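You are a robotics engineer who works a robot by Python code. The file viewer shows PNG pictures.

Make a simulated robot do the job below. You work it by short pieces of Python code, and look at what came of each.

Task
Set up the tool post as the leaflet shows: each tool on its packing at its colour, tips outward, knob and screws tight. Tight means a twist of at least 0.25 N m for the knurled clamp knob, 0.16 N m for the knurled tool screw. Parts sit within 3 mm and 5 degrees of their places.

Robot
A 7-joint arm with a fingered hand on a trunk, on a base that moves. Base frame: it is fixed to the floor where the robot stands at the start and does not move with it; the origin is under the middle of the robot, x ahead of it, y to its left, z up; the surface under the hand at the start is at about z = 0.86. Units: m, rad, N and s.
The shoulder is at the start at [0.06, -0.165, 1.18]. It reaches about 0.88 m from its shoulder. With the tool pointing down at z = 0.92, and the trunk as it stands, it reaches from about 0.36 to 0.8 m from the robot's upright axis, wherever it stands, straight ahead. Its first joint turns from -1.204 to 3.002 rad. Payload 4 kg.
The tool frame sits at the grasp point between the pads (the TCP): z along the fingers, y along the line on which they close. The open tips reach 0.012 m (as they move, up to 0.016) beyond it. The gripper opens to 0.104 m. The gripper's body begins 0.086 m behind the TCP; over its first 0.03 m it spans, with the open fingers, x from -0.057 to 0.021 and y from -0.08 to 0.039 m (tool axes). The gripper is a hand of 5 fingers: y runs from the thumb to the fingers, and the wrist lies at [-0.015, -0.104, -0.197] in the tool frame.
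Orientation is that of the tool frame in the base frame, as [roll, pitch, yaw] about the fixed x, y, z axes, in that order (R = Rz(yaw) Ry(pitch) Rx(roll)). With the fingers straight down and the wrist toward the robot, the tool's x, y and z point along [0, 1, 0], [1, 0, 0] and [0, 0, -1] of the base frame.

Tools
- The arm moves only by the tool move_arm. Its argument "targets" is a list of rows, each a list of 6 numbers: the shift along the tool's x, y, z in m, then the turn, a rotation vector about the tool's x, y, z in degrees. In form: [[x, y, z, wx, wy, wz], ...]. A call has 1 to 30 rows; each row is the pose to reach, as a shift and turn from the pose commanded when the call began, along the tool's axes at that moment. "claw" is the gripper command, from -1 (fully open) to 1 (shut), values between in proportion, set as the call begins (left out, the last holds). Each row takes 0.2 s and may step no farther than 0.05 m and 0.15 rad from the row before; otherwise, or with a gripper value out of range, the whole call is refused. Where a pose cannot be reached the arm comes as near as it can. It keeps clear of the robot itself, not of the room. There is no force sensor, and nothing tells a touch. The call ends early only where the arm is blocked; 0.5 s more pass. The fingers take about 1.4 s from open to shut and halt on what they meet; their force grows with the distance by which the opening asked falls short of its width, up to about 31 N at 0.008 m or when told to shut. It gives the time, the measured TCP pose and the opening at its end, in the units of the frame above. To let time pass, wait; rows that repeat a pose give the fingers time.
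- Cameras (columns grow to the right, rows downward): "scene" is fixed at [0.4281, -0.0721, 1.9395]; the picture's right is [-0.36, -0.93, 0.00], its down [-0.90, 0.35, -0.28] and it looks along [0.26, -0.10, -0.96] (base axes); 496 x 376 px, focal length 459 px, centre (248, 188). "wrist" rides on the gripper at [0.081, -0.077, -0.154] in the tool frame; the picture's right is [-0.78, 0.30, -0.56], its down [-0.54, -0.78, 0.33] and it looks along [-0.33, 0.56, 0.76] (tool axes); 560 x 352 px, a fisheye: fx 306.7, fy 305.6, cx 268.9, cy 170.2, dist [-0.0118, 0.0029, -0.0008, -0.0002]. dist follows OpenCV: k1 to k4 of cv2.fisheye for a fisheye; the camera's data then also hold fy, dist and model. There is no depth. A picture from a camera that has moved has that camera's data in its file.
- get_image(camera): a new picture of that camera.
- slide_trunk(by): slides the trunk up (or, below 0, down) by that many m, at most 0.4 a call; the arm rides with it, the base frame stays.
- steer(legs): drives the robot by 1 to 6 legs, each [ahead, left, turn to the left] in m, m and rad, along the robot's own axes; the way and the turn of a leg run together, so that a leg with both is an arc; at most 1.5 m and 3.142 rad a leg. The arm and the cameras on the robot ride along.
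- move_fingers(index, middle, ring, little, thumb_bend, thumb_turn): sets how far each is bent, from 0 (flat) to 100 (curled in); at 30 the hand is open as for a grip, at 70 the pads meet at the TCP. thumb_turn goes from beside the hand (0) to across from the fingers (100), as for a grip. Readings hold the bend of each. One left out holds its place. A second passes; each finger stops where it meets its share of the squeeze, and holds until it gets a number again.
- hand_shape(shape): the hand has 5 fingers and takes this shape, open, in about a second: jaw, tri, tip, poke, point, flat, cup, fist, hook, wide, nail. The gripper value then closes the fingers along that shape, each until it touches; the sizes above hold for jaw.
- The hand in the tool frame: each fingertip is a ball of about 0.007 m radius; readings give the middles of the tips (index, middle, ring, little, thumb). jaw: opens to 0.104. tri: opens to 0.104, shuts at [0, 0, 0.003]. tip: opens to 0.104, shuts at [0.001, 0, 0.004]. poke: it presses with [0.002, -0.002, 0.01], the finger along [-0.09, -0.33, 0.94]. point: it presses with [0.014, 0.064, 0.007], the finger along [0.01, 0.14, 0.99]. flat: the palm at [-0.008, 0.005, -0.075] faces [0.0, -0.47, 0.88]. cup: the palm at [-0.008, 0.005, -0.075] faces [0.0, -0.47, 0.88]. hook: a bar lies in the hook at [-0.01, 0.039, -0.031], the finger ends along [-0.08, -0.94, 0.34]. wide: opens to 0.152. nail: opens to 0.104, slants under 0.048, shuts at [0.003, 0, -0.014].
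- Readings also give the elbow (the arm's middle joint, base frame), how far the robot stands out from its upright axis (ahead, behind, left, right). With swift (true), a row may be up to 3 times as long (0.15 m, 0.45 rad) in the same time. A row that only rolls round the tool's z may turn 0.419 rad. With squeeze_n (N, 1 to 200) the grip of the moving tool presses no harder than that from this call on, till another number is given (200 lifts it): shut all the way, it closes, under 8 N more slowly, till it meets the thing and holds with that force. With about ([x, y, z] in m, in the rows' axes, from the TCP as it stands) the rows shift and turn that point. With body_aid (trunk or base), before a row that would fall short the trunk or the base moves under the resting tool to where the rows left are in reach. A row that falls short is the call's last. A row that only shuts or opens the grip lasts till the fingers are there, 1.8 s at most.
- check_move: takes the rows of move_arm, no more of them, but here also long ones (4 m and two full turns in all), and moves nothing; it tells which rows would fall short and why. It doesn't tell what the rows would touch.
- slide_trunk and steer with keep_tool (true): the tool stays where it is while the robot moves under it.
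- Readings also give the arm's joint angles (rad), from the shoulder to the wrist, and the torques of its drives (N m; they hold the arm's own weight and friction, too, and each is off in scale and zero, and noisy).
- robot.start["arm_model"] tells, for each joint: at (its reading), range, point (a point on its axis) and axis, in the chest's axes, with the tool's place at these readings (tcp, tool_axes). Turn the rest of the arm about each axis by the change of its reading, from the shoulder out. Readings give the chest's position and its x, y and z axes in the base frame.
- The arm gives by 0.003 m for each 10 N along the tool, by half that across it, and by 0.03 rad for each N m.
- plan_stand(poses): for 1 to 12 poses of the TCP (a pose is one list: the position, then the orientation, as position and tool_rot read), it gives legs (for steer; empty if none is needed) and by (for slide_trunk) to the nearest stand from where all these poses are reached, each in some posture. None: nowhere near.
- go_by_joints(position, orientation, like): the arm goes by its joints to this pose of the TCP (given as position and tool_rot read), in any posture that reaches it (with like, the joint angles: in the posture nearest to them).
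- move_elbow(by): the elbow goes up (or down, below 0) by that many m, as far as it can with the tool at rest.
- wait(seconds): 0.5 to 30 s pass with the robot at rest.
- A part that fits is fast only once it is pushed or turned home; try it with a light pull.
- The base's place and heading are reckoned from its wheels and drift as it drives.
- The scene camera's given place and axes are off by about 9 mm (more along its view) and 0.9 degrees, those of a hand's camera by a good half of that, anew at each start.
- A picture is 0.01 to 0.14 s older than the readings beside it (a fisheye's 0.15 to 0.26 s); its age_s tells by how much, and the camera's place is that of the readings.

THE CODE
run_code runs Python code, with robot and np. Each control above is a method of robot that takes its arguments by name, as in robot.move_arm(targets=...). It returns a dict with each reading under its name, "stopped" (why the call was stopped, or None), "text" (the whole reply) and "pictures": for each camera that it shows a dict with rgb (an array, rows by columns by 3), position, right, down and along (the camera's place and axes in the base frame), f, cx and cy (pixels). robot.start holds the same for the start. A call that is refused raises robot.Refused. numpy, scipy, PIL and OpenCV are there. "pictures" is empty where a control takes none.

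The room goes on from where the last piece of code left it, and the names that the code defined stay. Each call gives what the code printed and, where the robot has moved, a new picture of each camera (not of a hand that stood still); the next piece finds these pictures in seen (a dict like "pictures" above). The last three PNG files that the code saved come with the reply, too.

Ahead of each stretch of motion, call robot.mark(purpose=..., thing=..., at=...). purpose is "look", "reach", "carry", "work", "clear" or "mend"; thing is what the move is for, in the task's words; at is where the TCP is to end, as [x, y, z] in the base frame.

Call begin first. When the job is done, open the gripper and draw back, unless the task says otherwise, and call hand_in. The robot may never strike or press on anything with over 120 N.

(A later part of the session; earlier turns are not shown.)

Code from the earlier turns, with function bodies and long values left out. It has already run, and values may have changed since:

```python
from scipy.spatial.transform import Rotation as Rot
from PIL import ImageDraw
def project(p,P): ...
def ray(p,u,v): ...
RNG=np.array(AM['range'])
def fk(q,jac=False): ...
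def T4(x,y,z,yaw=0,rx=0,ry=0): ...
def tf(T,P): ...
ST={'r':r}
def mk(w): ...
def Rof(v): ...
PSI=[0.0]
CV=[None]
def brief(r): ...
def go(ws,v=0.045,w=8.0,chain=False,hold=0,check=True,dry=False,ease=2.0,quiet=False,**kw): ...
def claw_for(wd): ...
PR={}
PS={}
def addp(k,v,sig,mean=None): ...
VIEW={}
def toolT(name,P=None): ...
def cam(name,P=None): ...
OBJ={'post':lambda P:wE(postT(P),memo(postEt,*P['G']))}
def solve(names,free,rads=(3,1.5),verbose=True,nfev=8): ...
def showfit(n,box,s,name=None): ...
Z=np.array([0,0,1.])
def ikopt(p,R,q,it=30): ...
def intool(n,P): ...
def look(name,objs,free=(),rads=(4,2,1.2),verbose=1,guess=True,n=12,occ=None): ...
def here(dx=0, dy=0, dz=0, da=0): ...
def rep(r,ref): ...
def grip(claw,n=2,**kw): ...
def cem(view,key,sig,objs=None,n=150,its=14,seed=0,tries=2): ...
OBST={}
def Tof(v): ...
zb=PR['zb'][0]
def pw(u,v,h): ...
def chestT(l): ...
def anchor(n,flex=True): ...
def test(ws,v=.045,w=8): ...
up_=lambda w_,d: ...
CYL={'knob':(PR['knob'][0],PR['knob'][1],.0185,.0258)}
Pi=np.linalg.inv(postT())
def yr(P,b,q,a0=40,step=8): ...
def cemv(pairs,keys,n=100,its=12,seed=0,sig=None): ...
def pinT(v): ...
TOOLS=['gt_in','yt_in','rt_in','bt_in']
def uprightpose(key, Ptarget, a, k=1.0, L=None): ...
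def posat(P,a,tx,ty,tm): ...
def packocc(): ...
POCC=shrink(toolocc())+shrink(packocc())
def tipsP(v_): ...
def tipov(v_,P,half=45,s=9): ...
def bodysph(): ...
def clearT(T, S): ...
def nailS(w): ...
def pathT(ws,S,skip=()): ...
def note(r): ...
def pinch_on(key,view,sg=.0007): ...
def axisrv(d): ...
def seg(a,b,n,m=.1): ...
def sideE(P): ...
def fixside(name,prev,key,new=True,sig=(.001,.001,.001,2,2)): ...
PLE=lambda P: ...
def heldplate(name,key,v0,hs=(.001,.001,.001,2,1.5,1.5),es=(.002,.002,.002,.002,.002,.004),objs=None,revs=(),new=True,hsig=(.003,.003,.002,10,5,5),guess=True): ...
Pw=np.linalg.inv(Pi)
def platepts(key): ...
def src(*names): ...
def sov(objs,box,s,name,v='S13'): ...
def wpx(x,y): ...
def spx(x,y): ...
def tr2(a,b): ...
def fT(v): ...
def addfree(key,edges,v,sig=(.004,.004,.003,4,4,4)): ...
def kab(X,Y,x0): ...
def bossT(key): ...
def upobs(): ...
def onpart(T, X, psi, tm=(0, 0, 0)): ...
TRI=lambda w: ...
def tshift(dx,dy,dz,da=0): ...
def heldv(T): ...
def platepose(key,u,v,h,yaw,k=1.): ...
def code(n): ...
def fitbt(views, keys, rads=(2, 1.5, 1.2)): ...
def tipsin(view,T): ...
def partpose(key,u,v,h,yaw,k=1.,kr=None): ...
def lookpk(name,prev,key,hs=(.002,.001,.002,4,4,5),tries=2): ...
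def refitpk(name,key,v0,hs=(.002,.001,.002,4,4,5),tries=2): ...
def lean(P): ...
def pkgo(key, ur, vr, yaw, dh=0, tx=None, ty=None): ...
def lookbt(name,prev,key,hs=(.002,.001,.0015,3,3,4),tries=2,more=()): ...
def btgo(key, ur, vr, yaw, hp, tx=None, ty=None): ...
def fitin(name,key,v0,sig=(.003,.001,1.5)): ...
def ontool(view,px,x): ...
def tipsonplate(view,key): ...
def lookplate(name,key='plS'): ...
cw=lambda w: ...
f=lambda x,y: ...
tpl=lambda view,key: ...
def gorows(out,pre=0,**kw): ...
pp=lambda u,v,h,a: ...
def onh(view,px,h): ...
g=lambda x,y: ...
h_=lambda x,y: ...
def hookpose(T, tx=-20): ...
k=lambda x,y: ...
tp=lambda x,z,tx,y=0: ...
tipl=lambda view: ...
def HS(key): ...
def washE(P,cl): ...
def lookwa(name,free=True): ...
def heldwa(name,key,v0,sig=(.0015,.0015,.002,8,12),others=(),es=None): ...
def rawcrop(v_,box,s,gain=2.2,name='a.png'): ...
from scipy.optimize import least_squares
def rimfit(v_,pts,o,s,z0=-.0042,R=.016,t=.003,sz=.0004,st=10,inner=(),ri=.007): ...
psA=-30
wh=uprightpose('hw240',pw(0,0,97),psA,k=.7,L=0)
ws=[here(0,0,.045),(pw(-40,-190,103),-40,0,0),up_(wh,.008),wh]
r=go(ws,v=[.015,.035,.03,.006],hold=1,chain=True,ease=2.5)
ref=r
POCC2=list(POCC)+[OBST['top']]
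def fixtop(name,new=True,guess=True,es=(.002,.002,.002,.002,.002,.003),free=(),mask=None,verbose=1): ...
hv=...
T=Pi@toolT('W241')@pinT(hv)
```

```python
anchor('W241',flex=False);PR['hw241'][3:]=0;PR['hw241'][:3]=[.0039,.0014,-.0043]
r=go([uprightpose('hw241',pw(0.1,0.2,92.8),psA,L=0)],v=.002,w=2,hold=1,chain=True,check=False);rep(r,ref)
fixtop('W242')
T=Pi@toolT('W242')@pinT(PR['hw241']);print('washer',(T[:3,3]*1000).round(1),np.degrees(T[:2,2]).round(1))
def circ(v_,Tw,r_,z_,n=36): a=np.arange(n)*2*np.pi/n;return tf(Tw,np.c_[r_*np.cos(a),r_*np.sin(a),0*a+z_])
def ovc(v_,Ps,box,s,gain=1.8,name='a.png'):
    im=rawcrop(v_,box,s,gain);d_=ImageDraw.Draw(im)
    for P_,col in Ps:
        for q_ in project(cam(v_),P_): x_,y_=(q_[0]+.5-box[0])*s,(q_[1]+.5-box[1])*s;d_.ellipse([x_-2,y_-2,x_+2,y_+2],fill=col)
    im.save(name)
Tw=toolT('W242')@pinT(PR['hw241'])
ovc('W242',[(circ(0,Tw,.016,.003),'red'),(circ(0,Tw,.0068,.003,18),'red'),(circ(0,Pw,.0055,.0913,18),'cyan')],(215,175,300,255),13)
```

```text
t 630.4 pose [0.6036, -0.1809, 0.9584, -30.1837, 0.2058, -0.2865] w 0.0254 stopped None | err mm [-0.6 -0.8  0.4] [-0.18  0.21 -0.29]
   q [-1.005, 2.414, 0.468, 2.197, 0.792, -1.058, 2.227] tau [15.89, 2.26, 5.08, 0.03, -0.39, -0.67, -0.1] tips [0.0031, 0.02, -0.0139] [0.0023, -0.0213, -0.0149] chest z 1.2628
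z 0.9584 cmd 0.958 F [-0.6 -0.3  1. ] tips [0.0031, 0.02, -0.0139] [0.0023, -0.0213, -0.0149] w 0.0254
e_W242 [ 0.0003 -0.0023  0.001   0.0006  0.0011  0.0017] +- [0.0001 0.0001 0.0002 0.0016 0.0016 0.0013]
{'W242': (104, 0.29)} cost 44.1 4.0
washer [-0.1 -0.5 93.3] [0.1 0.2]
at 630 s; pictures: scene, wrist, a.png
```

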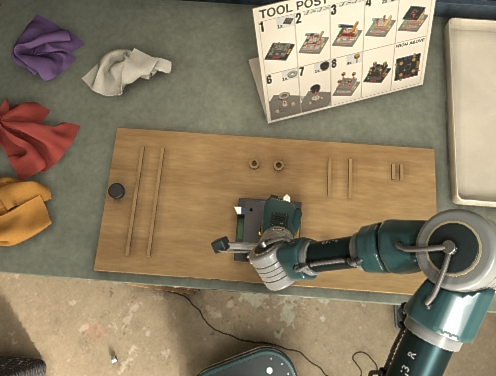

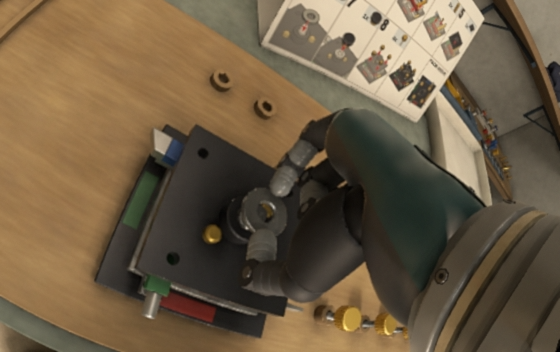

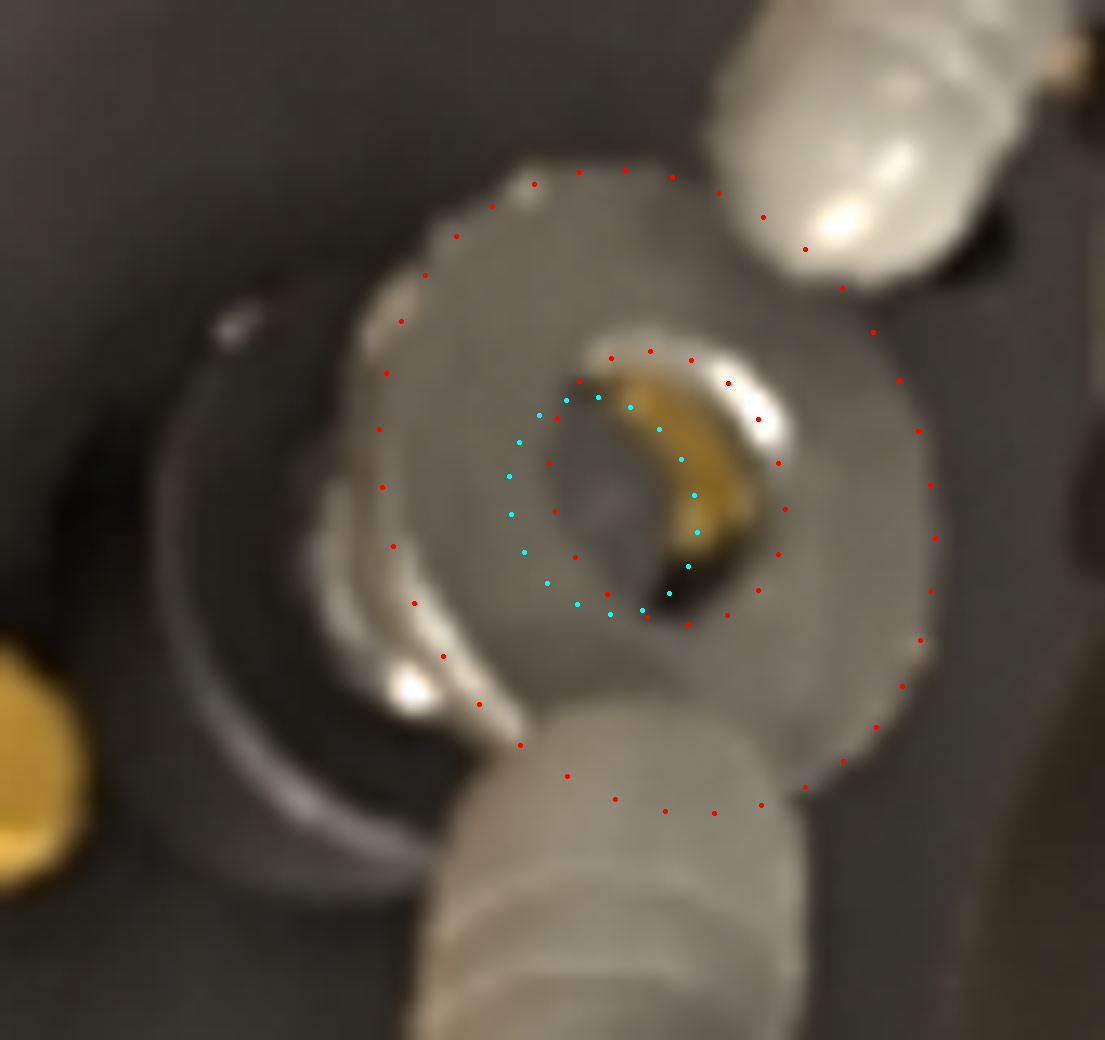

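```python
anchor('W242',flex=False)
r=go([uprightpose('hw241',pw(0,0.2,86),psA,L=0)],v=.002,w=2,hold=0,chain=True,check=False);rep(r,ref)
fixtop('W243')
T=Pi@toolT('W243')@pinT(PR['hw241']);print('washer',(T[:3,3]*1000).round(1),np.degrees(T[:2,2]).round(1))
Tw=toolT('W243')@pinT(PR['hw241'])
ovc('W243',[(circ(0,Tw,.016,.003),'red'),(circ(0,Tw,.0068,.003,18),'red'),(circ(0,Pw,.0055,.0913,18),'cyan')],(215,175,300,255),13)
```

```text
t 631.9 pose [0.6048, -0.1798, 0.9515, -30.1266, -0.2058, 0.4011] w 0.0251 stopped None | err mm [0.7 0.3 0.3] [-0.13 -0.21  0.4 ]
   q [-1.033, 2.41, 0.469, 2.192, 0.754, -1.059, 2.251] tau [16.07, 2.1, 4.83, 0.21, -0.41, -0.53, -0.12] tips [0.0031, 0.0191, -0.0145] [0.0023, -0.0213, -0.0149] chest z 1.2628
z 0.9515 cmd 0.9512 F [-0.6 -0.6  1.7] tips [0.0031, 0.0191, -0.0145] [0.0023, -0.0213, -0.0149] w 0.0251
e_W243 [ 0.0005 -0.0007  0.0011 -0.0001  0.0013  0.002 ] +- [0.0001 0.0001 0.0002 0.0016 0.0015 0.0013]
{'W243': (106, 0.3)} cost 52.7 2.3
washer [ 0.4  0.3 85.7] [-0.2 -0.5]
at 632 s; pictures: scene, wrist, a.png
```

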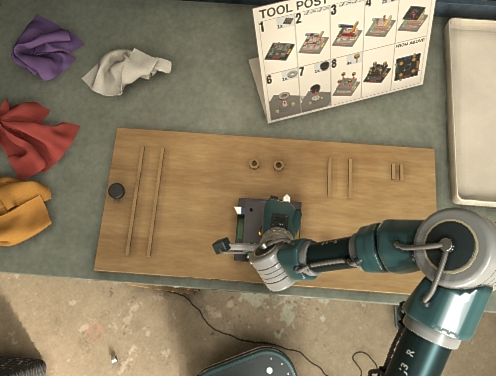

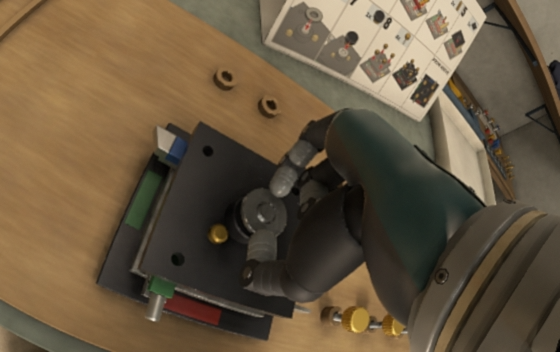

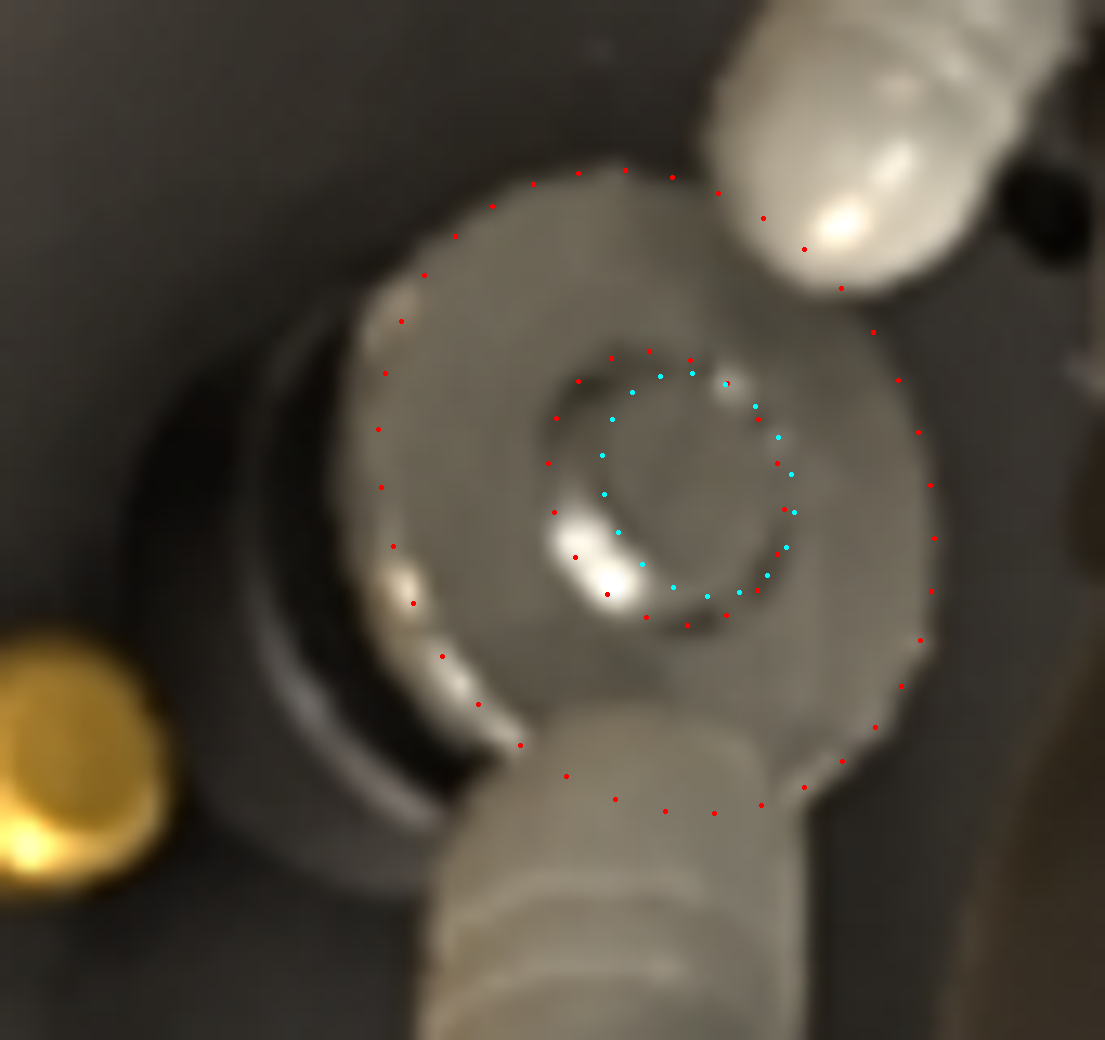

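```python
r=go([here(0,0,-.0092)],v=.003,ease=1.5,chain=True,check=False);rep(r,ref)
robot.mark(purpose='clear',thing='washer',at=[float(x) for x in CV[0][:3]+Z*.04])
r=grip(claw_for(.042),n=2,squeeze_n=200);rep(r,ref)
fixtop('W244')
Tw=Pw@T4(0,0,.0764,0)
ovc('W244',[(circ(0,Tw,.016,.003),'red'),(circ(0,Pw,.0055,.0913,18),'cyan')],(205,165,310,265),11)
```

```text
t 633.1 pose [0.6049, -0.1793, 0.9436, -30.127, -0.3204, 0.4011] w 0.0252 stopped None | err mm [0.8 0.8 1.6] [-0.13 -0.32  0.4 ]
   q [-1.061, 2.417, 0.475, 2.18, 0.735, -1.061, 2.269] tau [14.03, 2.15, 4.56, 1.4, -0.21, -0.02, -0.12] tips [0.0031, 0.0191, -0.0145] [0.0023, -0.0213, -0.0149] chest z 1.2629
z 0.9436 cmd 0.942 F [ 0.2 -2.3  4.5] tips [0.0031, 0.0191, -0.0145] [0.0023, -0.0213, -0.0149] w 0.0252
t 634.8 pose [0.6039, -0.1797, 0.9411, -30.1262, -0.0913, 0.4011] w 0.0423 stopped None | err mm [-0.2  0.4 -0.9] [-0.13 -0.09  0.4 ]
   q [-1.065, 2.417, 0.473, 2.178, 0.733, -1.059, 2.269] tau [16.66, 1.55, 4.75, 0.7, -0.37, -0.6, -0.11] tips [0.0018, 0.028, -0.0141] [0.0015, -0.0287, -0.0151] chest z 1.2628
z 0.9411 cmd 0.942 F [ 0.7 -0.5 -0.2] tips [0.0018, 0.028, -0.0141] [0.0015, -0.0287, -0.0151] w 0.0423
e_W244 [ 0.0007 -0.0014 -0.0011  0.0001  0.0011  0.0013] +- [0.0001 0.0001 0.0002 0.0016 0.0016 0.0013]
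{'W244': (103, 0.32)} cost 48.3 2.3
at 635 s; pictures: scene, wrist, a.png
```

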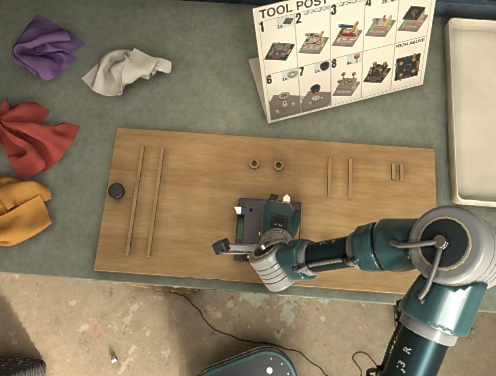

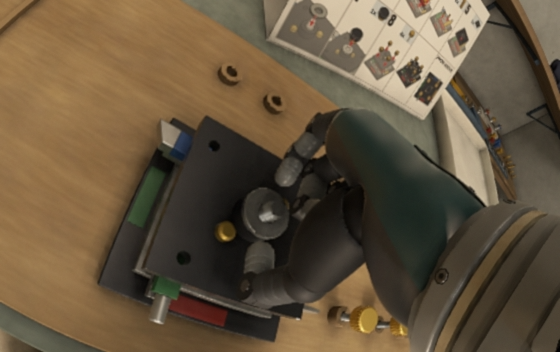

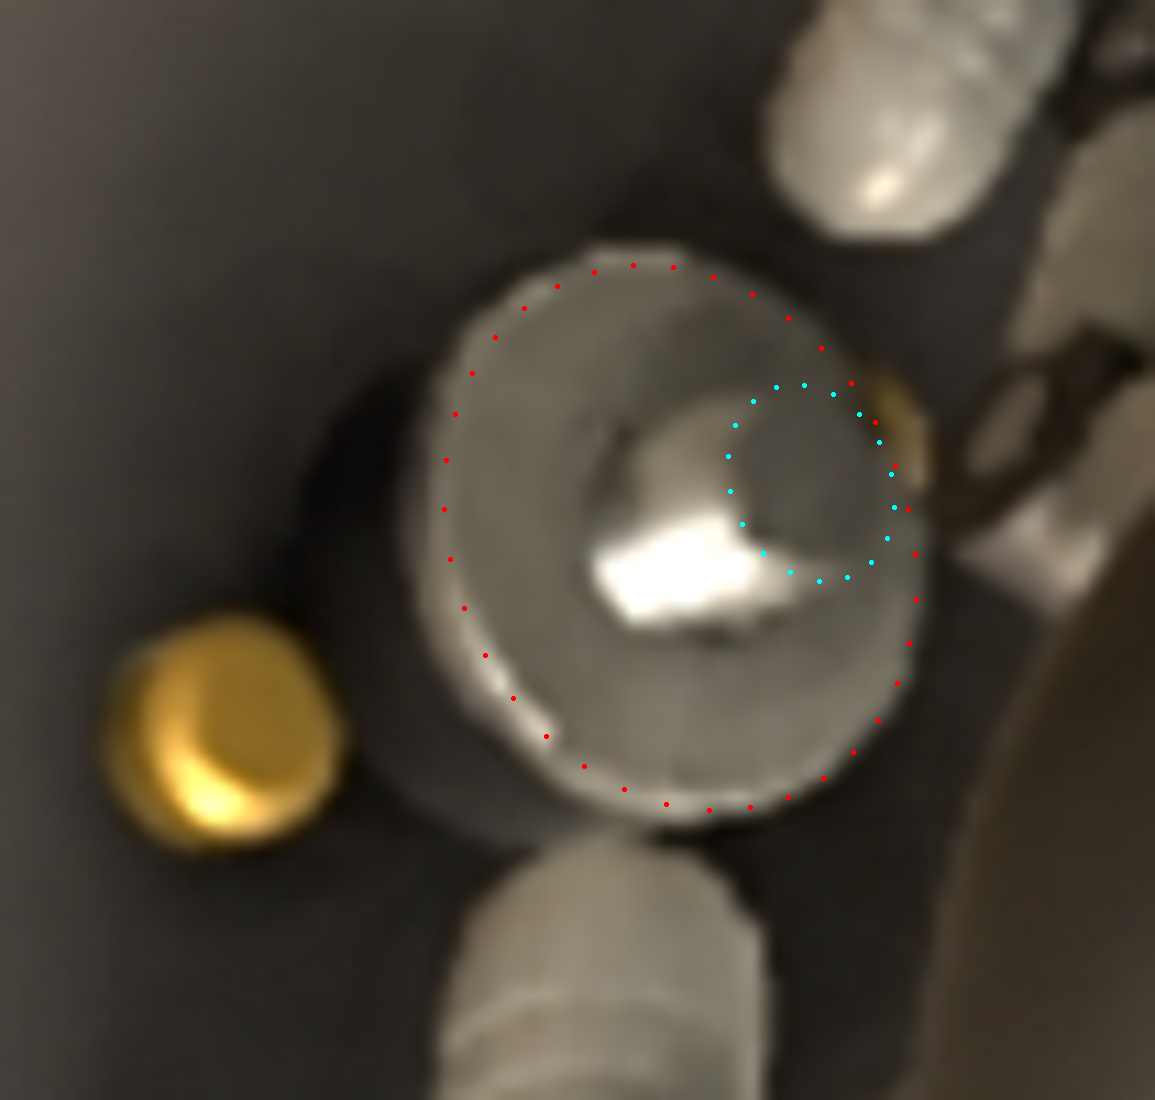

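```python
print(PS['knob'],PS['KG'])
old=PR['knob'].copy()
for v_ in('W206','W210','W219','W225','W227','W228'):
    PR['knob'][:]=old;print(v_,cemv([(v_,'knob')],['knob'],n=60,its=10,sig=[.004,.004]))
PR['knob'][:]=old
E=OBJ['knob'](PR);print(len(E[0]))
Pk=np.r_[PR['knob'],zb]
for ps in(-30,0,40,80):
    ws=[here(0,0,.04),(Pk+Z*.09,ps,0,0),(Pk+Z*.022,ps,0,0)];print(ps);test(ws)
```

```text
(array([0.826, 0.128]), array([0.005, 0.005])) (array([0.017, 0.026, 0.019, 0.024, 0.011, 0.013]), array([0.002, 0.004, 0.002, 0.004, 0.004, 0.003]))
W206 (np.float64(34.0), array([0.8235, 0.1279]))
W210 (np.float64(32.5), array([0.8239, 0.1294]))
W219 (np.float64(29.0), array([0.8246, 0.1277]))
W225 (np.float64(33.5), array([0.8231, 0.128 ]))
W227 (np.float64(37.3), array([0.8211, 0.1287]))
W228 (np.float64(37.9), array([0.8218, 0.1288]))
112
-30
13 would fall short: row 5, 6, 7, 8, 9, 10, 11, 12, 13 (row 5: joint 1, 2 at its end (1 is at the shoulder); short by 0.041 m and 0.0 rad; another posture of the arm reaches the last pose; with body_aid the robot looks for a place from which the rows are in reach)
fingertips at the last pose, as now bent (base frame): [[0.849, 0.114, 0.906], [0.816, 0.121, 0.939], [0.805, 0.108, 0.948], [0.799, 0.099, 0.954], [0.799, 0.142, 0.907]]
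0
13 would fall short: row 5, 6, 7, 8, 9, 10, 11, 12, 13 (row 5: joint 1, 2 at its end (1 is at the shoulder); short by 0.024 m and 0.035 rad; another posture of the arm reaches the last pose; with body_aid the robot looks for a place from which the rows are in reach)
fingertips at the last pose, as now bent (base frame): [[0.852, 0.129, 0.906], [0.82, 0.117, 0.939], [0.817, 0.101, 0.948], [0.816, 0.09, 0.954], [0.795, 0.127, 0.907]]
40
14 would fall short: row 6, 7, 8, 9, 10, 11, 12, 13, 14 (row 6: joint 1, 2 at its end (1 is at the shoulder); short by 0.021 m and 0.07 rad; another posture of the arm reaches the last pose; with body_aid the robot looks for a place from which the rows are in reach)
fingertips at the last pose, as now bent (base frame): [[0.844, 0.146, 0.906], [0.826, 0.117, 0.939], [0.834, 0.103, 0.948], [0.841, 0.094, 0.954], [0.801, 0.109, 0.907]]
80
19 would fall short: row 9, 10, 11, 12, 13, 14, 15, 16, 17, 18, 19 (row 9: joint 1, 2 at its end (1 is at the shoulder); short by 0.018 m and 0.087 rad; the last pose is in reach with the trunk moved by -0.05 m; with body_aid the robot looks for a place from which the rows are in reach)
fingertips at the last pose, as now bent (base frame): [[0.827, 0.154, 0.906], [0.832, 0.121, 0.939], [0.847, 0.115, 0.948], [0.858, 0.112, 0.954], [0.818, 0.098, 0.907]]
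at 635 s; pictures: scene, wrist
```

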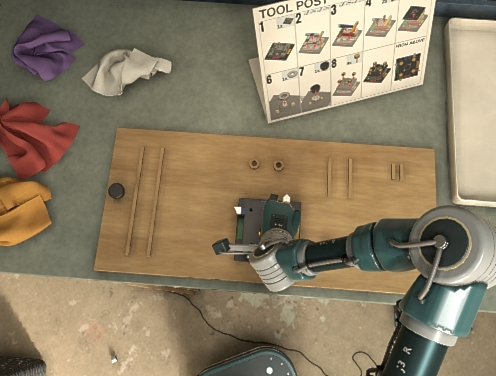

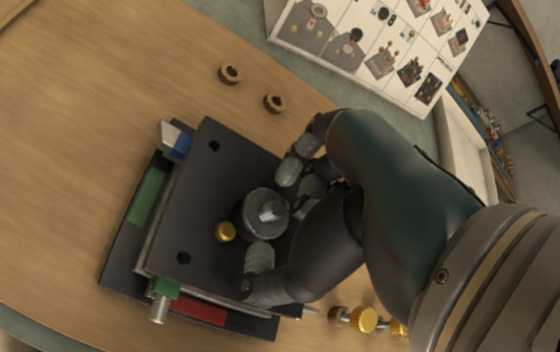

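```python
PR['knob'][:]=[.8230,.1284];Pk=np.r_[PR['knob'],zb];CYL['knob']=(Pk[0],Pk[1],.0185,.0258)
C=chestT(ST['r']);Ci=np.linalg.inv(C)
def ikw(w_,q,it=80):
    Tt=Ci@Tof(mk(w_));return ikopt(Tt[:3,3],Tt[:3,:3],np.array(q,float),it)
qa,e,_=ikw(here(0,0,.06),ST['r']['joint angles'],10);print(qa.round(2),e)
for ps in(-20,30,75,110):
    qb,e,_=ikw((Pk+Z*.12,ps,0,0),[1.45,.3,-1.8,1.2,1.4,-.8,.6],20);print(ps,qb.round(2),round(e,4))
    for t in np.linspace(0,1,7):
        p_,R_,J,ps_=fk(qa*(1-t)+qb*t,True);print('   ',tf(C,p_).round(3),'down',R_[2,2].round(2),'elbow',tf(C,ps_[3]).round(2),'wrist',tf(C,ps_[5]).round(2))
```

```text
[-0.97  2.26  0.61  2.23  0.89 -1.17  2.02] 5.505418292244094e-13
-20 [ 1.52 -0.01 -1.74  0.99  0.97 -1.29  1.48] 0.0
    [ 0.604 -0.18   1.002] down -1.0 elbow [ 0.38 -0.38  1.38] wrist [ 0.51 -0.14  1.2 ]
    [ 0.601 -0.39   1.023] down -0.99 elbow [ 0.26 -0.44  1.34] wrist [ 0.52 -0.31  1.21]
    [ 0.56  -0.455  0.933] down -0.97 elbow [ 0.2  -0.46  1.23] wrist [ 0.5  -0.4   1.14]
    [ 0.593 -0.353  0.82 ] down -0.88 elbow [ 0.24 -0.42  1.12] wrist [ 0.55 -0.36  1.04]
    [ 0.679 -0.159  0.792] down -0.81 elbow [ 0.36 -0.34  1.07] wrist [ 0.64 -0.21  1.01]
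    [0.756 0.019 0.857] down -0.89 elbow [ 0.48 -0.23  1.12] wrist [ 0.71 -0.02  1.07]
    [0.823 0.128 0.99 ] down -1.0 elbow [ 0.53 -0.1   1.24] wrist [0.72 0.15 1.19]
30 [ 1.47  0.2  -1.64  1.09  1.24 -0.85  0.48] 0.0
    [ 0.604 -0.18   1.002] down -1.0 elbow [ 0.38 -0.38  1.38] wrist [ 0.51 -0.14  1.2 ]
    [ 0.605 -0.364  1.024] down -1.0 elbow [ 0.26 -0.44  1.35] wrist [ 0.52 -0.3   1.22]
    [ 0.577 -0.428  0.959] down -0.98 elbow [ 0.2  -0.46  1.26] wrist [ 0.5  -0.39  1.17]
    [ 0.612 -0.349  0.867] down -0.89 elbow [ 0.23 -0.43  1.15] wrist [ 0.54 -0.38  1.08]
    [ 0.695 -0.177  0.839] down -0.83 elbow [ 0.33 -0.37  1.09] wrist [ 0.63 -0.26  1.04]
    [0.768 0.002 0.89 ] down -0.9 elbow [ 0.45 -0.28  1.12] wrist [ 0.71 -0.1   1.08]
    [0.823 0.128 0.99 ] down -1.0 elbow [ 0.52 -0.17  1.23] wrist [0.74 0.06 1.19]
75 [ 1.41  0.05 -1.42  0.59  1.86 -1.08 -0.93] 0.0
    [ 0.604 -0.18   1.002] down -1.0 elbow [ 0.38 -0.38  1.38] wrist [ 0.51 -0.14  1.2 ]
    [ 0.597 -0.389  1.024] down -1.0 elbow [ 0.26 -0.44  1.35] wrist [ 0.53 -0.32  1.23]
    [ 0.55  -0.459  0.946] down -0.95 elbow [ 0.2  -0.46  1.24] wrist [ 0.51 -0.44  1.17]
    [ 0.575 -0.375  0.84 ] down -0.83 elbow [ 0.23 -0.43  1.13] wrist [ 0.54 -0.44  1.05]
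    [ 0.664 -0.199  0.806] down -0.77 elbow [ 0.34 -0.35  1.07] wrist [ 0.65 -0.33  0.99]
    [ 0.754 -0.015  0.864] down -0.88 elbow [ 0.46 -0.24  1.1 ] wrist [ 0.76 -0.15  1.04]
    [0.823 0.128 0.99 ] down -1.0 elbow [ 0.52 -0.12  1.21] wrist [0.81 0.02 1.19]
110 [ 1.45 -0.19 -1.4   0.1   2.01 -1.49 -1.7 ] 0.0491
    [ 0.604 -0.18   1.002] down -1.0 elbow [ 0.38 -0.38  1.38] wrist [ 0.51 -0.14  1.2 ]
    [ 0.585 -0.429  1.023] down -0.98 elbow [ 0.25 -0.44  1.34] wrist [ 0.54 -0.35  1.23]
    [ 0.505 -0.498  0.918] down -0.89 elbow [ 0.19 -0.45  1.22] wrist [ 0.5  -0.49  1.14]
    [ 0.519 -0.384  0.791] down -0.7 elbow [ 0.24 -0.41  1.09] wrist [ 0.54 -0.48  0.99]
    [ 0.611 -0.189  0.761] down -0.66 elbow [ 0.37 -0.31  1.05] wrist [ 0.66 -0.33  0.92]
    [ 0.709 -0.01   0.835] down -0.86 elbow [ 0.48 -0.18  1.1 ] wrist [ 0.78 -0.14  1.  ]
    [0.791 0.123 0.992] down -1.0 elbow [ 0.52 -0.04  1.23] wrist [0.83 0.03 1.19]
at 635 s; pictures: none, as the robot has not moved
```

```python
print(RNG.round(3).tolist());print(ST['r']['text'][-420:])
cp=np.array(ST['r']['chest position']);print(cp)
q2b=np.array(ST['r']['joint angles']);q1b=np.array([1.56,.76,-2.05,1.83,.88,-.59,.87])
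Ph={'post':pw(0,0,101),'hA':pw(42,-36.5,95),'hB':pw(36.5,42,95),'hC':pw(-42,36.5,95),'hD':pw(-36.5,-42,95),'knob':Pk+Z*.022,'s1':np.r_[.511,-.299,zb+.042],'s4':np.r_[.433,-.468,zb+.042]}
for dz in(0,-.06,-.12):
    for nm,P_ in Ph.items():
        print(dz,nm,'b2',yr(P_,cp+[0,0,dz],q2b,a0=-30),'b1',yr(P_,cp+[0,0,dz],q1b,a0=34))
```

```text
[[-1.152, 2.967], [-0.401, 2.566], [-2.566, 2.566], [0.035, 2.513], [-2.862, 2.862], [-2.007, 2.007], [-3.002, 3.002]]
 2.269]
joint torques: [16.66, 1.55, 4.75, 0.7, -0.37, -0.6, -0.11]
elbow: [0.4164, -0.3399, 1.3759]
joints allow a turn about the tool's z of: [0.524, -2.793]
trunk travel left (down, up): [-0.758, 0.152]
robot x, y, heading: [0.1277, 0.0502, -0.019]
stands out: [0.544, 0.24, 0.24, 0.466]
chest position: [0.1307, 0.0449, 1.2628]
chest axes: [[0.9999, -0.016, -0.0023], [0.016, 0.9999, 0.0028], [0.0023, -0.0028, 1.0]]
[0.1307 0.0449 1.2628]
0 post b2 [-78, 82] b1 [-110, 218]
0 hA b2 [-102, 66] b1 [-126, 202]
0 hB b2 [-54, 26] b1 [-118, 210]
0 hC b2 [-54, 42] b1 [-94, 234]
0 hD b2 [-102, 114] b1 [-102, 226]
0 knob b2 None b1 [-46, 74]
0 s1 b2 [-118, 210] b1 [-118, 210]
0 s4 b2 [-158, 266] b1 [2, 170]
-0.06 post b2 [-86, 122] b1 [-110, 218]
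-0.06 hA b2 [-102, 98] b1 [-126, 202]
-0.06 hB b2 [-54, 82] b1 [-126, 210]
-0.06 hC b2 [-54, 122] b1 [-102, 226]
-0.06 hD b2 [-110, 218] b1 [-102, 226]
-0.06 knob b2 None b1 [-54, 82]
-0.06 s1 b2 [-118, 210] b1 [-118, 210]
-0.06 s4 b2 [-158, 266] b1 [-6, 170]
-0.12 post b2 [-86, 202] b1 [-118, 218]
-0.12 hA b2 [-110, 194] b1 [-134, 202]
-0.12 hB b2 [-62, 106] b1 [-126, 210]
-0.12 hC b2 [-62, 178] b1 [-110, 226]
-0.12 hD b2 [-110, 218] b1 [-110, 218]
-0.12 knob b2 None b1 [-54, 82]
-0.12 s1 b2 [-118, 210] b1 [-118, 210]
-0.12 s4 b2 [-134, 138] b1 [-134, 138]
at 635 s; pictures: none, as the robot has not moved
```

```python
def jpath(qa,qb,n=21):
    P_=np.array([tf(C,fk(qa*(1-t)+qb*t,True)[0]) for t in np.linspace(0,1,n)]);a,b=P_[0],P_[-1];d=b-a;L=d@d+1e-12
    dev=np.linalg.norm(P_-(a+np.clip((P_-a)@d/L,0,1)[:,None]*d),axis=1).max();return dev,min(a[2],b[2])-P_[:,2].min(),np.linalg.norm(np.diff(P_,axis=0),axis=1).sum(),P_
res=[]
for ps in(-30,10,50):
  for xy in((.604,-.18),(.56,-.22),(.55,-.28),(.52,-.32)):
    qa,e,_=ikw((np.r_[xy,1.03],ps,0,0),ST['r']['joint angles'],30)
    if e>1e-3: continue
    for ps2 in(-30,10,50):
      for xy2 in((.56,-.22),(.604,-.18),(.66,-.08),(.72,0),(.823,.128)):
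        for seed in([1.5,.9,-2.0,1.9,.5,-.6,1.],[2.1,.7,-2.5,1.9,.8,-.9,1.5]):
            qb,e,_=ikw((np.r_[xy2,1.03],ps2,0,0),seed,15)
            if e>1e-3 or qb[1]>1.57: continue
            dev,sink,L,P_=jpath(qa,qb);tot=np.hypot(xy[0]-.604,xy[1]+.18)+L+np.hypot(xy2[0]-.823,xy2[1]-.128)
            res.append((round(tot,2),round(dev,3),round(sink,3),ps,xy,ps2,xy2,qa.round(2).tolist(),qb.round(2).tolist()))
for x in [x for x in sorted(res) if x[1]<.19 and x[2]<.045][:10]: print(x)
print(len(res));print(sorted(res)[:3])
```

```text
(np.float64(0.53), np.float64(0.018), np.float64(0.002), 10, (0.56, -0.22), 10, (0.56, -0.22), [-0.58, 1.65, 0.42, 2.3, 1.07, -0.89, 0.78], [1.69, 1.53, -1.82, 2.3, 1.07, -0.95, 0.74])
(np.float64(0.54), np.float64(0.015), np.float64(0.014), 10, (0.56, -0.22), 10, (0.604, -0.18), [-0.58, 1.65, 0.42, 2.3, 1.07, -0.89, 0.78], [1.69, 1.32, -1.83, 2.21, 1.02, -0.97, 0.88])
(np.float64(0.54), np.float64(0.018), np.float64(0.015), 10, (0.56, -0.22), 10, (0.604, -0.18), [-0.58, 1.65, 0.42, 2.3, 1.07, -0.89, 0.78], [1.82, 1.31, -1.97, 2.21, 1.03, -0.94, 0.9])
(np.float64(0.54), np.float64(0.019), np.float64(0.003), 10, (0.56, -0.22), 10, (0.56, -0.22), [-0.58, 1.65, 0.42, 2.3, 1.07, -0.89, 0.78], [1.87, 1.53, -2.0, 2.3, 1.07, -0.94, 0.74])
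(np.float64(0.56), np.float64(0.026), np.float64(0.012), 10, (0.56, -0.22), 50, (0.56, -0.22), [-0.58, 1.65, 0.42, 2.3, 1.07, -0.89, 0.78], [1.89, 1.51, -2.02, 2.07, 1.79, -0.85, -0.45])
(np.float64(0.56), np.float64(0.026), np.float64(0.014), 10, (0.56, -0.22), 50, (0.56, -0.22), [-0.58, 1.65, 0.42, 2.3, 1.07, -0.89, 0.78], [2.11, 1.5, -2.24, 2.07, 1.81, -0.83, -0.45])
(np.float64(0.56), np.float64(0.026), np.float64(0.022), 10, (0.56, -0.22), 50, (0.604, -0.18), [-0.58, 1.65, 0.42, 2.3, 1.07, -0.89, 0.78], [1.86, 1.31, -2.02, 1.99, 1.77, -0.77, -0.33])
(np.float64(0.56), np.float64(0.032), np.float64(0.032), 10, (0.56, -0.22), 10, (0.66, -0.08), [-0.58, 1.65, 0.42, 2.3, 1.07, -0.89, 0.78], [1.65, 0.95, -1.78, 2.06, 0.97, -1.07, 1.11])
(np.float64(0.56), np.float64(0.039), np.float64(0.032), 10, (0.56, -0.22), 50, (0.66, -0.08), [-0.58, 1.65, 0.42, 2.3, 1.07, -0.89, 0.78], [1.81, 0.98, -1.98, 1.88, 1.65, -0.68, -0.03])
(np.float64(0.57), np.float64(0.036), np.float64(0.025), 10, (0.56, -0.22), 50, (0.604, -0.18), [-0.58, 1.65, 0.42, 2.3, 1.07, -0.89, 0.78], [2.02, 1.29, -2.21, 1.99, 1.81, -0.72, -0.35])
360
[(np.float64(0.53), np.float64(0.018), np.float64(0.002), 10, (0.56, -0.22), 10, (0.56, -0.22), [-0.58, 1.65, 0.42, 2.3, 1.07, -0.89, 0.78], [1.69, 1.53, -1.82, 2.3, 1.07, -0.95, 0.74]), (np.float64(0.54), np.float64(0.015), np.float64(0.014), 10, (0.56, -0.22), 10, (0.604, -0.18), [-0.58, 1.65, 0.42, 2.3, 1.07, -0.89, 0.78], [1.69, 1.32, -1.83, 2.21, 1.02, -0.97, 0.88]), (np.float64(0.54), np.float64(0.018), np.float64(0.015), 10, (0.56, -0.22), 10, (0.604, -0.18), [-0.58, 1.65, 0.42, 2.3, 1.07, -0.89, 0.78], [1.82, 1.31, -1.97, 2.21, 1.03, -0.94, 0.9])]
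at 635 s; pictures: none, as the robot has not moved
```

```python
ws=[here(0,0,.035),(np.array([.562,-.218,1.03]),10,0,0)]
r=go(ws,v=[.012,.025],chain=True);print(r['elbow'],r['joint angles'])
```

```text
t 637.8 pose [0.562, -0.2163, 1.029, 9.9805, -0.2631, 0.2865] w 0.0423 stopped None | err mm [ 0.   1.7 -1. ] [-0.02 -0.26  0.29]
   q [-0.375, 2.224, -0.077, 2.306, 0.787, -0.405, 1.407] tau [10.42, 6.11, 5.24, -0.83, -0.27, 0.11, -0.1] tips [0.0018, 0.028, -0.0141] [0.0015, -0.0287, -0.0151] chest z 1.2634
[0.2739, -0.3912, 1.447] [-0.375, 2.224, -0.077, 2.306, 0.787, -0.405, 1.407]
at 638 s; pictures: scene, wrist
```

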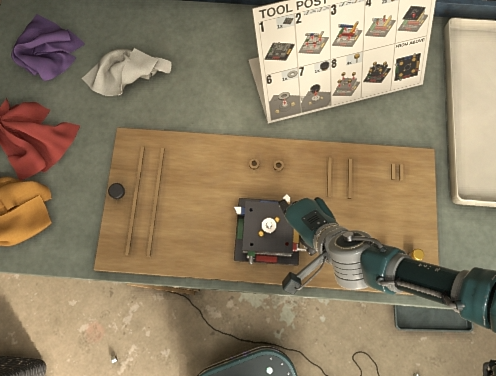

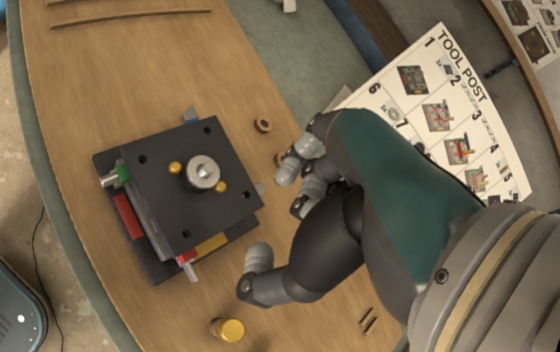

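```python
C=chestT(ST['r']);Ci=np.linalg.inv(C);qa=np.array(r['joint angles'])
def swivel(q,dz):
    # null-space motion that changes the elbow's height by dz
    p0,R0,J,ps=fk(q,True);z0=ps[3][2];q=q.copy()
    for i in range(400):
        p_,R_,J,ps=fk(q,True)
        if abs(ps[3][2]-z0)>=abs(dz): break
        n=np.linalg.svd(J)[2][-1];n*=np.sign((fk(q+.001*n,True)[3][3][2]-ps[3][2])*dz);q=q+.01*n
        p_,R_,J,ps=fk(q,True);q=q+np.linalg.pinv(J)@np.r_[p0-p_,Rot.from_matrix(R0@R_.T).as_rotvec()]
    return q
for dz in(0,-.1,-.15,-.18):
    qs=swivel(qa,dz) if dz else qa;print(dz,qs.round(2))
    for P_,ps2 in(((.604,-.18,1.03),10),((.66,-.08,1.03),30),((.823,.128,1.0),40)):
        for seed in([1.7,1.,-1.8,2.,1.,-.9,1.],[2.3,.9,-2.5,2.,.8,-.7,1.]):
            qb,e,_=ikw((np.array(P_),ps2,0,0),seed,12);dev,sink,L,_=jpath(qs,qb);print('   ',P_,qb.round(2),round(e,4),'dev %.3f sink %.3f L %.2f'%(dev,sink,L))
```

```text
0 [-0.38  2.22 -0.08  2.31  0.79 -0.4   1.41]
    (0.604, -0.18, 1.03) [ 1.65  1.32 -1.78  2.21  1.02 -0.98  0.87] 0.0 dev 0.102 sink 0.016 L 0.26
    (0.604, -0.18, 1.03) [ 1.86  1.3  -2.01  2.21  1.03 -0.93  0.91] 0.0 dev 0.103 sink 0.020 L 0.27
    (0.66, -0.08, 1.03) [ 1.64  1.   -1.77  1.99  1.2  -0.86  0.6 ] 0.0 dev 0.091 sink 0.033 L 0.36
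    (0.66, -0.08, 1.03) [ 1.84  0.96 -2.02  1.99  1.23 -0.75  0.66] 0.0 dev 0.086 sink 0.035 L 0.36
    (0.823, 0.128, 1.0) [ 1.52  0.2  -1.7   1.04  1.49 -0.78  0.18] 0.0 dev 0.181 sink 0.118 L 0.77
    (0.823, 0.128, 1.0) [ 1.65  0.16 -1.96  1.04  1.73 -0.65  0.17] 0.0 dev 0.171 sink 0.127 L 0.76
-0.1 [-0.4   1.86  0.14  2.31  1.03 -0.72  0.96]
    (0.604, -0.18, 1.03) [ 1.65  1.32 -1.78  2.21  1.02 -0.98  0.87] 0.0 dev 0.043 sink 0.014 L 0.14
    (0.604, -0.18, 1.03) [ 1.86  1.3  -2.01  2.21  1.03 -0.93  0.91] 0.0 dev 0.042 sink 0.017 L 0.15
    (0.66, -0.08, 1.03) [ 1.64  1.   -1.77  1.99  1.2  -0.86  0.6 ] 0.0 dev 0.037 sink 0.028 L 0.24
    (0.66, -0.08, 1.03) [ 1.84  0.96 -2.02  1.99  1.23 -0.75  0.66] 0.0 dev 0.032 sink 0.030 L 0.25
    (0.823, 0.128, 1.0) [ 1.52  0.2  -1.7   1.04  1.49 -0.78  0.18] 0.0 dev 0.140 sink 0.104 L 0.63
    (0.823, 0.128, 1.0) [ 1.65  0.16 -1.96  1.04  1.73 -0.65  0.17] 0.0 dev 0.130 sink 0.107 L 0.63
-0.15 [-0.62  1.7   0.43  2.31  1.05 -0.86  0.84]
    (0.604, -0.18, 1.03) [ 1.65  1.32 -1.78  2.21  1.02 -0.98  0.87] 0.0 dev 0.027 sink 0.013 L 0.11
    (0.604, -0.18, 1.03) [ 1.86  1.3  -2.01  2.21  1.03 -0.93  0.91] 0.0 dev 0.024 sink 0.015 L 0.12
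    (0.66, -0.08, 1.03) [ 1.64  1.   -1.77  1.99  1.2  -0.86  0.6 ] 0.0 dev 0.031 sink 0.028 L 0.23
    (0.66, -0.08, 1.03) [ 1.84  0.96 -2.02  1.99  1.23 -0.75  0.66] 0.0 dev 0.035 sink 0.028 L 0.25
    (0.823, 0.128, 1.0) [ 1.52  0.2  -1.7   1.04  1.49 -0.78  0.18] 0.0 dev 0.137 sink 0.108 L 0.64
    (0.823, 0.128, 1.0) [ 1.65  0.16 -1.96  1.04  1.73 -0.65  0.17] 0.0 dev 0.127 sink 0.108 L 0.64
-0.18 [-1.29  1.64  1.15  2.31  1.05 -0.95  0.78]
    (0.604, -0.18, 1.03) [ 1.65  1.32 -1.78  2.21  1.02 -0.98  0.87] 0.0 dev 0.031 sink 0.014 L 0.12
    (0.604, -0.18, 1.03) [ 1.86  1.3  -2.01  2.21  1.03 -0.93  0.91] 0.0 dev 0.027 sink 0.016 L 0.13
    (0.66, -0.08, 1.03) [ 1.64  1.   -1.77  1.99  1.2  -0.86  0.6 ] 0.0 dev 0.045 sink 0.033 L 0.28
    (0.66, -0.08, 1.03) [ 1.84  0.96 -2.02  1.99  1.23 -0.75  0.66] 0.0 dev 0.042 sink 0.033 L 0.30
    (0.823, 0.128, 1.0) [ 1.52  0.2  -1.7   1.04  1.49 -0.78  0.18] 0.0 dev 0.173 sink 0.142 L 0.80
    (0.823, 0.128, 1.0) [ 1.65  0.16 -1.96  1.04  1.73 -0.65  0.17] 0.0 dev 0.161 sink 0.137 L 0.80
at 638 s; pictures: none, as the robot has not moved
```

```python
def gojoints(w_,like):
    v=mk(w_);rpy=Rot.from_matrix(Rof(v)).as_euler('xyz')
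    r=robot.go_by_joints(position=[float(x) for x in v[:3]],orientation=[float(x) for x in rpy],like=[float(x) for x in like])
    note(r);CV[0]=v;PSI[0]=v[3];brief(r);return r
robot.mark(purpose='reach',thing='knurled clamp knob',at=[float(x) for x in Pk+Z*.022])
r=gojoints((np.array([.66,-.08,1.04]),30,0,0),[1.7,1.0,-1.85,2.0,1.2,-.83,.62])
for ps in(30,50,70):
    test([(Pk+Z*.07,ps,0,0),(Pk+Z*.022,ps,0,0),(Pk+Z*.1,ps,0,0),(pw(10,130,140),150,0,0),(pw(0,0,125),205,0,0),(pw(0,0,105),205,0,0)])
```

```text
t 642.4 pose [0.6595, -0.0799, 1.0403, 29.8625, -0.1485, 0.2292] w 0.0423 stopped None | err mm [-0.5  0.1  0.3] [-0.14 -0.15  0.23]
   q [1.677, 0.993, -1.773, 2.0, 1.22, -0.881, 0.614] tau [16.52, -1.6, 7.45, 1.02, -0.26, 0.98, -0.12] tips [0.0018, 0.028, -0.0141] [0.0015, -0.0287, -0.0151] chest z 1.2612
34 every row is in reach
fingertips at the last pose, as now bent (base frame): [[0.583, -0.191, 0.988], [0.607, -0.168, 1.021], [0.603, -0.152, 1.029], [0.599, -0.142, 1.036], [0.634, -0.166, 0.989]]
31 every row is in reach
fingertips at the last pose, as now bent (base frame): [[0.583, -0.191, 0.988], [0.607, -0.168, 1.021], [0.603, -0.152, 1.029], [0.599, -0.142, 1.036], [0.634, -0.166, 0.989]]
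29 every row is in reach
fingertips at the last pose, as now bent (base frame): [[0.583, -0.191, 0.988], [0.607, -0.168, 1.021], [0.603, -0.152, 1.029], [0.599, -0.142, 1.036], [0.634, -0.166, 0.989]]
at 642 s; pictures: scene, wrist
```

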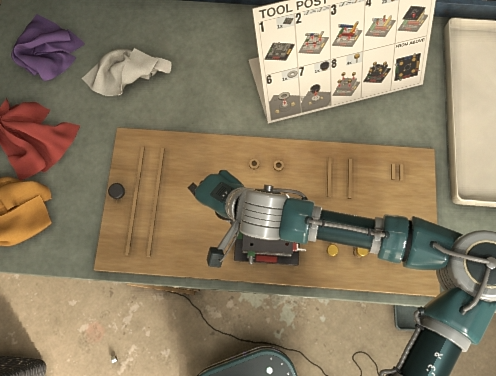

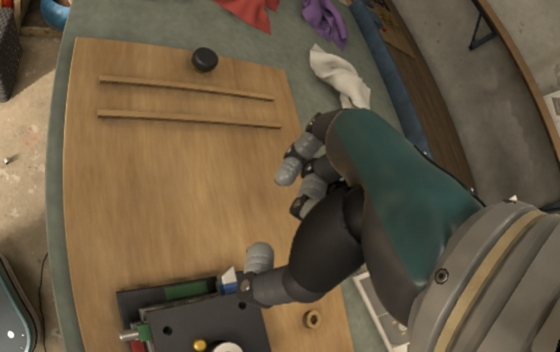

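```python
r=robot.hand_shape(shape='tri');note(r)
psK=55;TMK=np.array([0,-.0005,.0033])
wK=posat(Pk+Z*.0187,psK,0,0,TMK)
ws=[(Pk+[-.02,-.025,.075],psK,0,0),up_(wK,.03),up_(wK,.016)]
pathT(ws,TRI(.05))
r=go(ws,v=[.04,.02,.008],hold=1,chain=True,claw=claw_for(.050));ref=r;print(r['fingertips'])
def lookknob(name):
    look(name,[],guess=False);cem(name,'e_'+name,(.002,.002,.0012,.001,.001,.001),['knob'],n=70,its=10,tries=1);VIEW[name]['objs']=['knob'];solve([name],[],(2,1.5,1.2))
    print('knob head middle in tool',(intool(name,Pk+Z*.0187)*1000).round(1))
    uv=project(cam(name),Pk+Z*.02).astype(int);showfit(name,(uv[0]-60,uv[1]-60,uv[0]+60,uv[1]+60),9,'a.png')
lookknob('W245')
```

```text
{'knob': (8.8, 0.99, 15), 'railL': (20.6, 0.99, 15), 'board': (27.0, 0.99, 0), 'table': (36.0, 0.99, 0), 'railR': (55.6, 0.99, 15), 'top': (100.1, 0.06, 15)}
t 647.1 pose [0.8233, 0.1294, 0.9082, 55.2448, -0.034, 0.1146] w 0.0507 stopped None | err mm [0.  0.6 0.7] [ 0.24 -0.03  0.11]
   q [1.318, 0.106, -1.592, 0.761, 1.696, -0.75, -0.447] tau [25.94, -1.63, 5.34, 2.78, 0.2, 0.84, -0.12] tips [0.0095, 0.031, 0.0041] [-0.0012, -0.0332, 0.003] chest z 1.2637
[[0.0095, 0.031, 0.0041], [-0.0097, 0.0317, 0.0043], [-0.0252, -0.0068, -0.0543], [-0.036, -0.0078, -0.0608], [-0.0012, -0.0332, 0.003]]
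e_W245 [-0.0001 -0.0001 -0.0004 -0.     -0.0001  0.    ] +- [0.0004 0.0002 0.0007 0.002  0.002  0.002 ]
{'W245': (36, 0.2)} cost 9.6 0.1
knob head middle in tool [-0.3 -0.5 18.5]
at 647 s; pictures: scene, wrist, a.png
```

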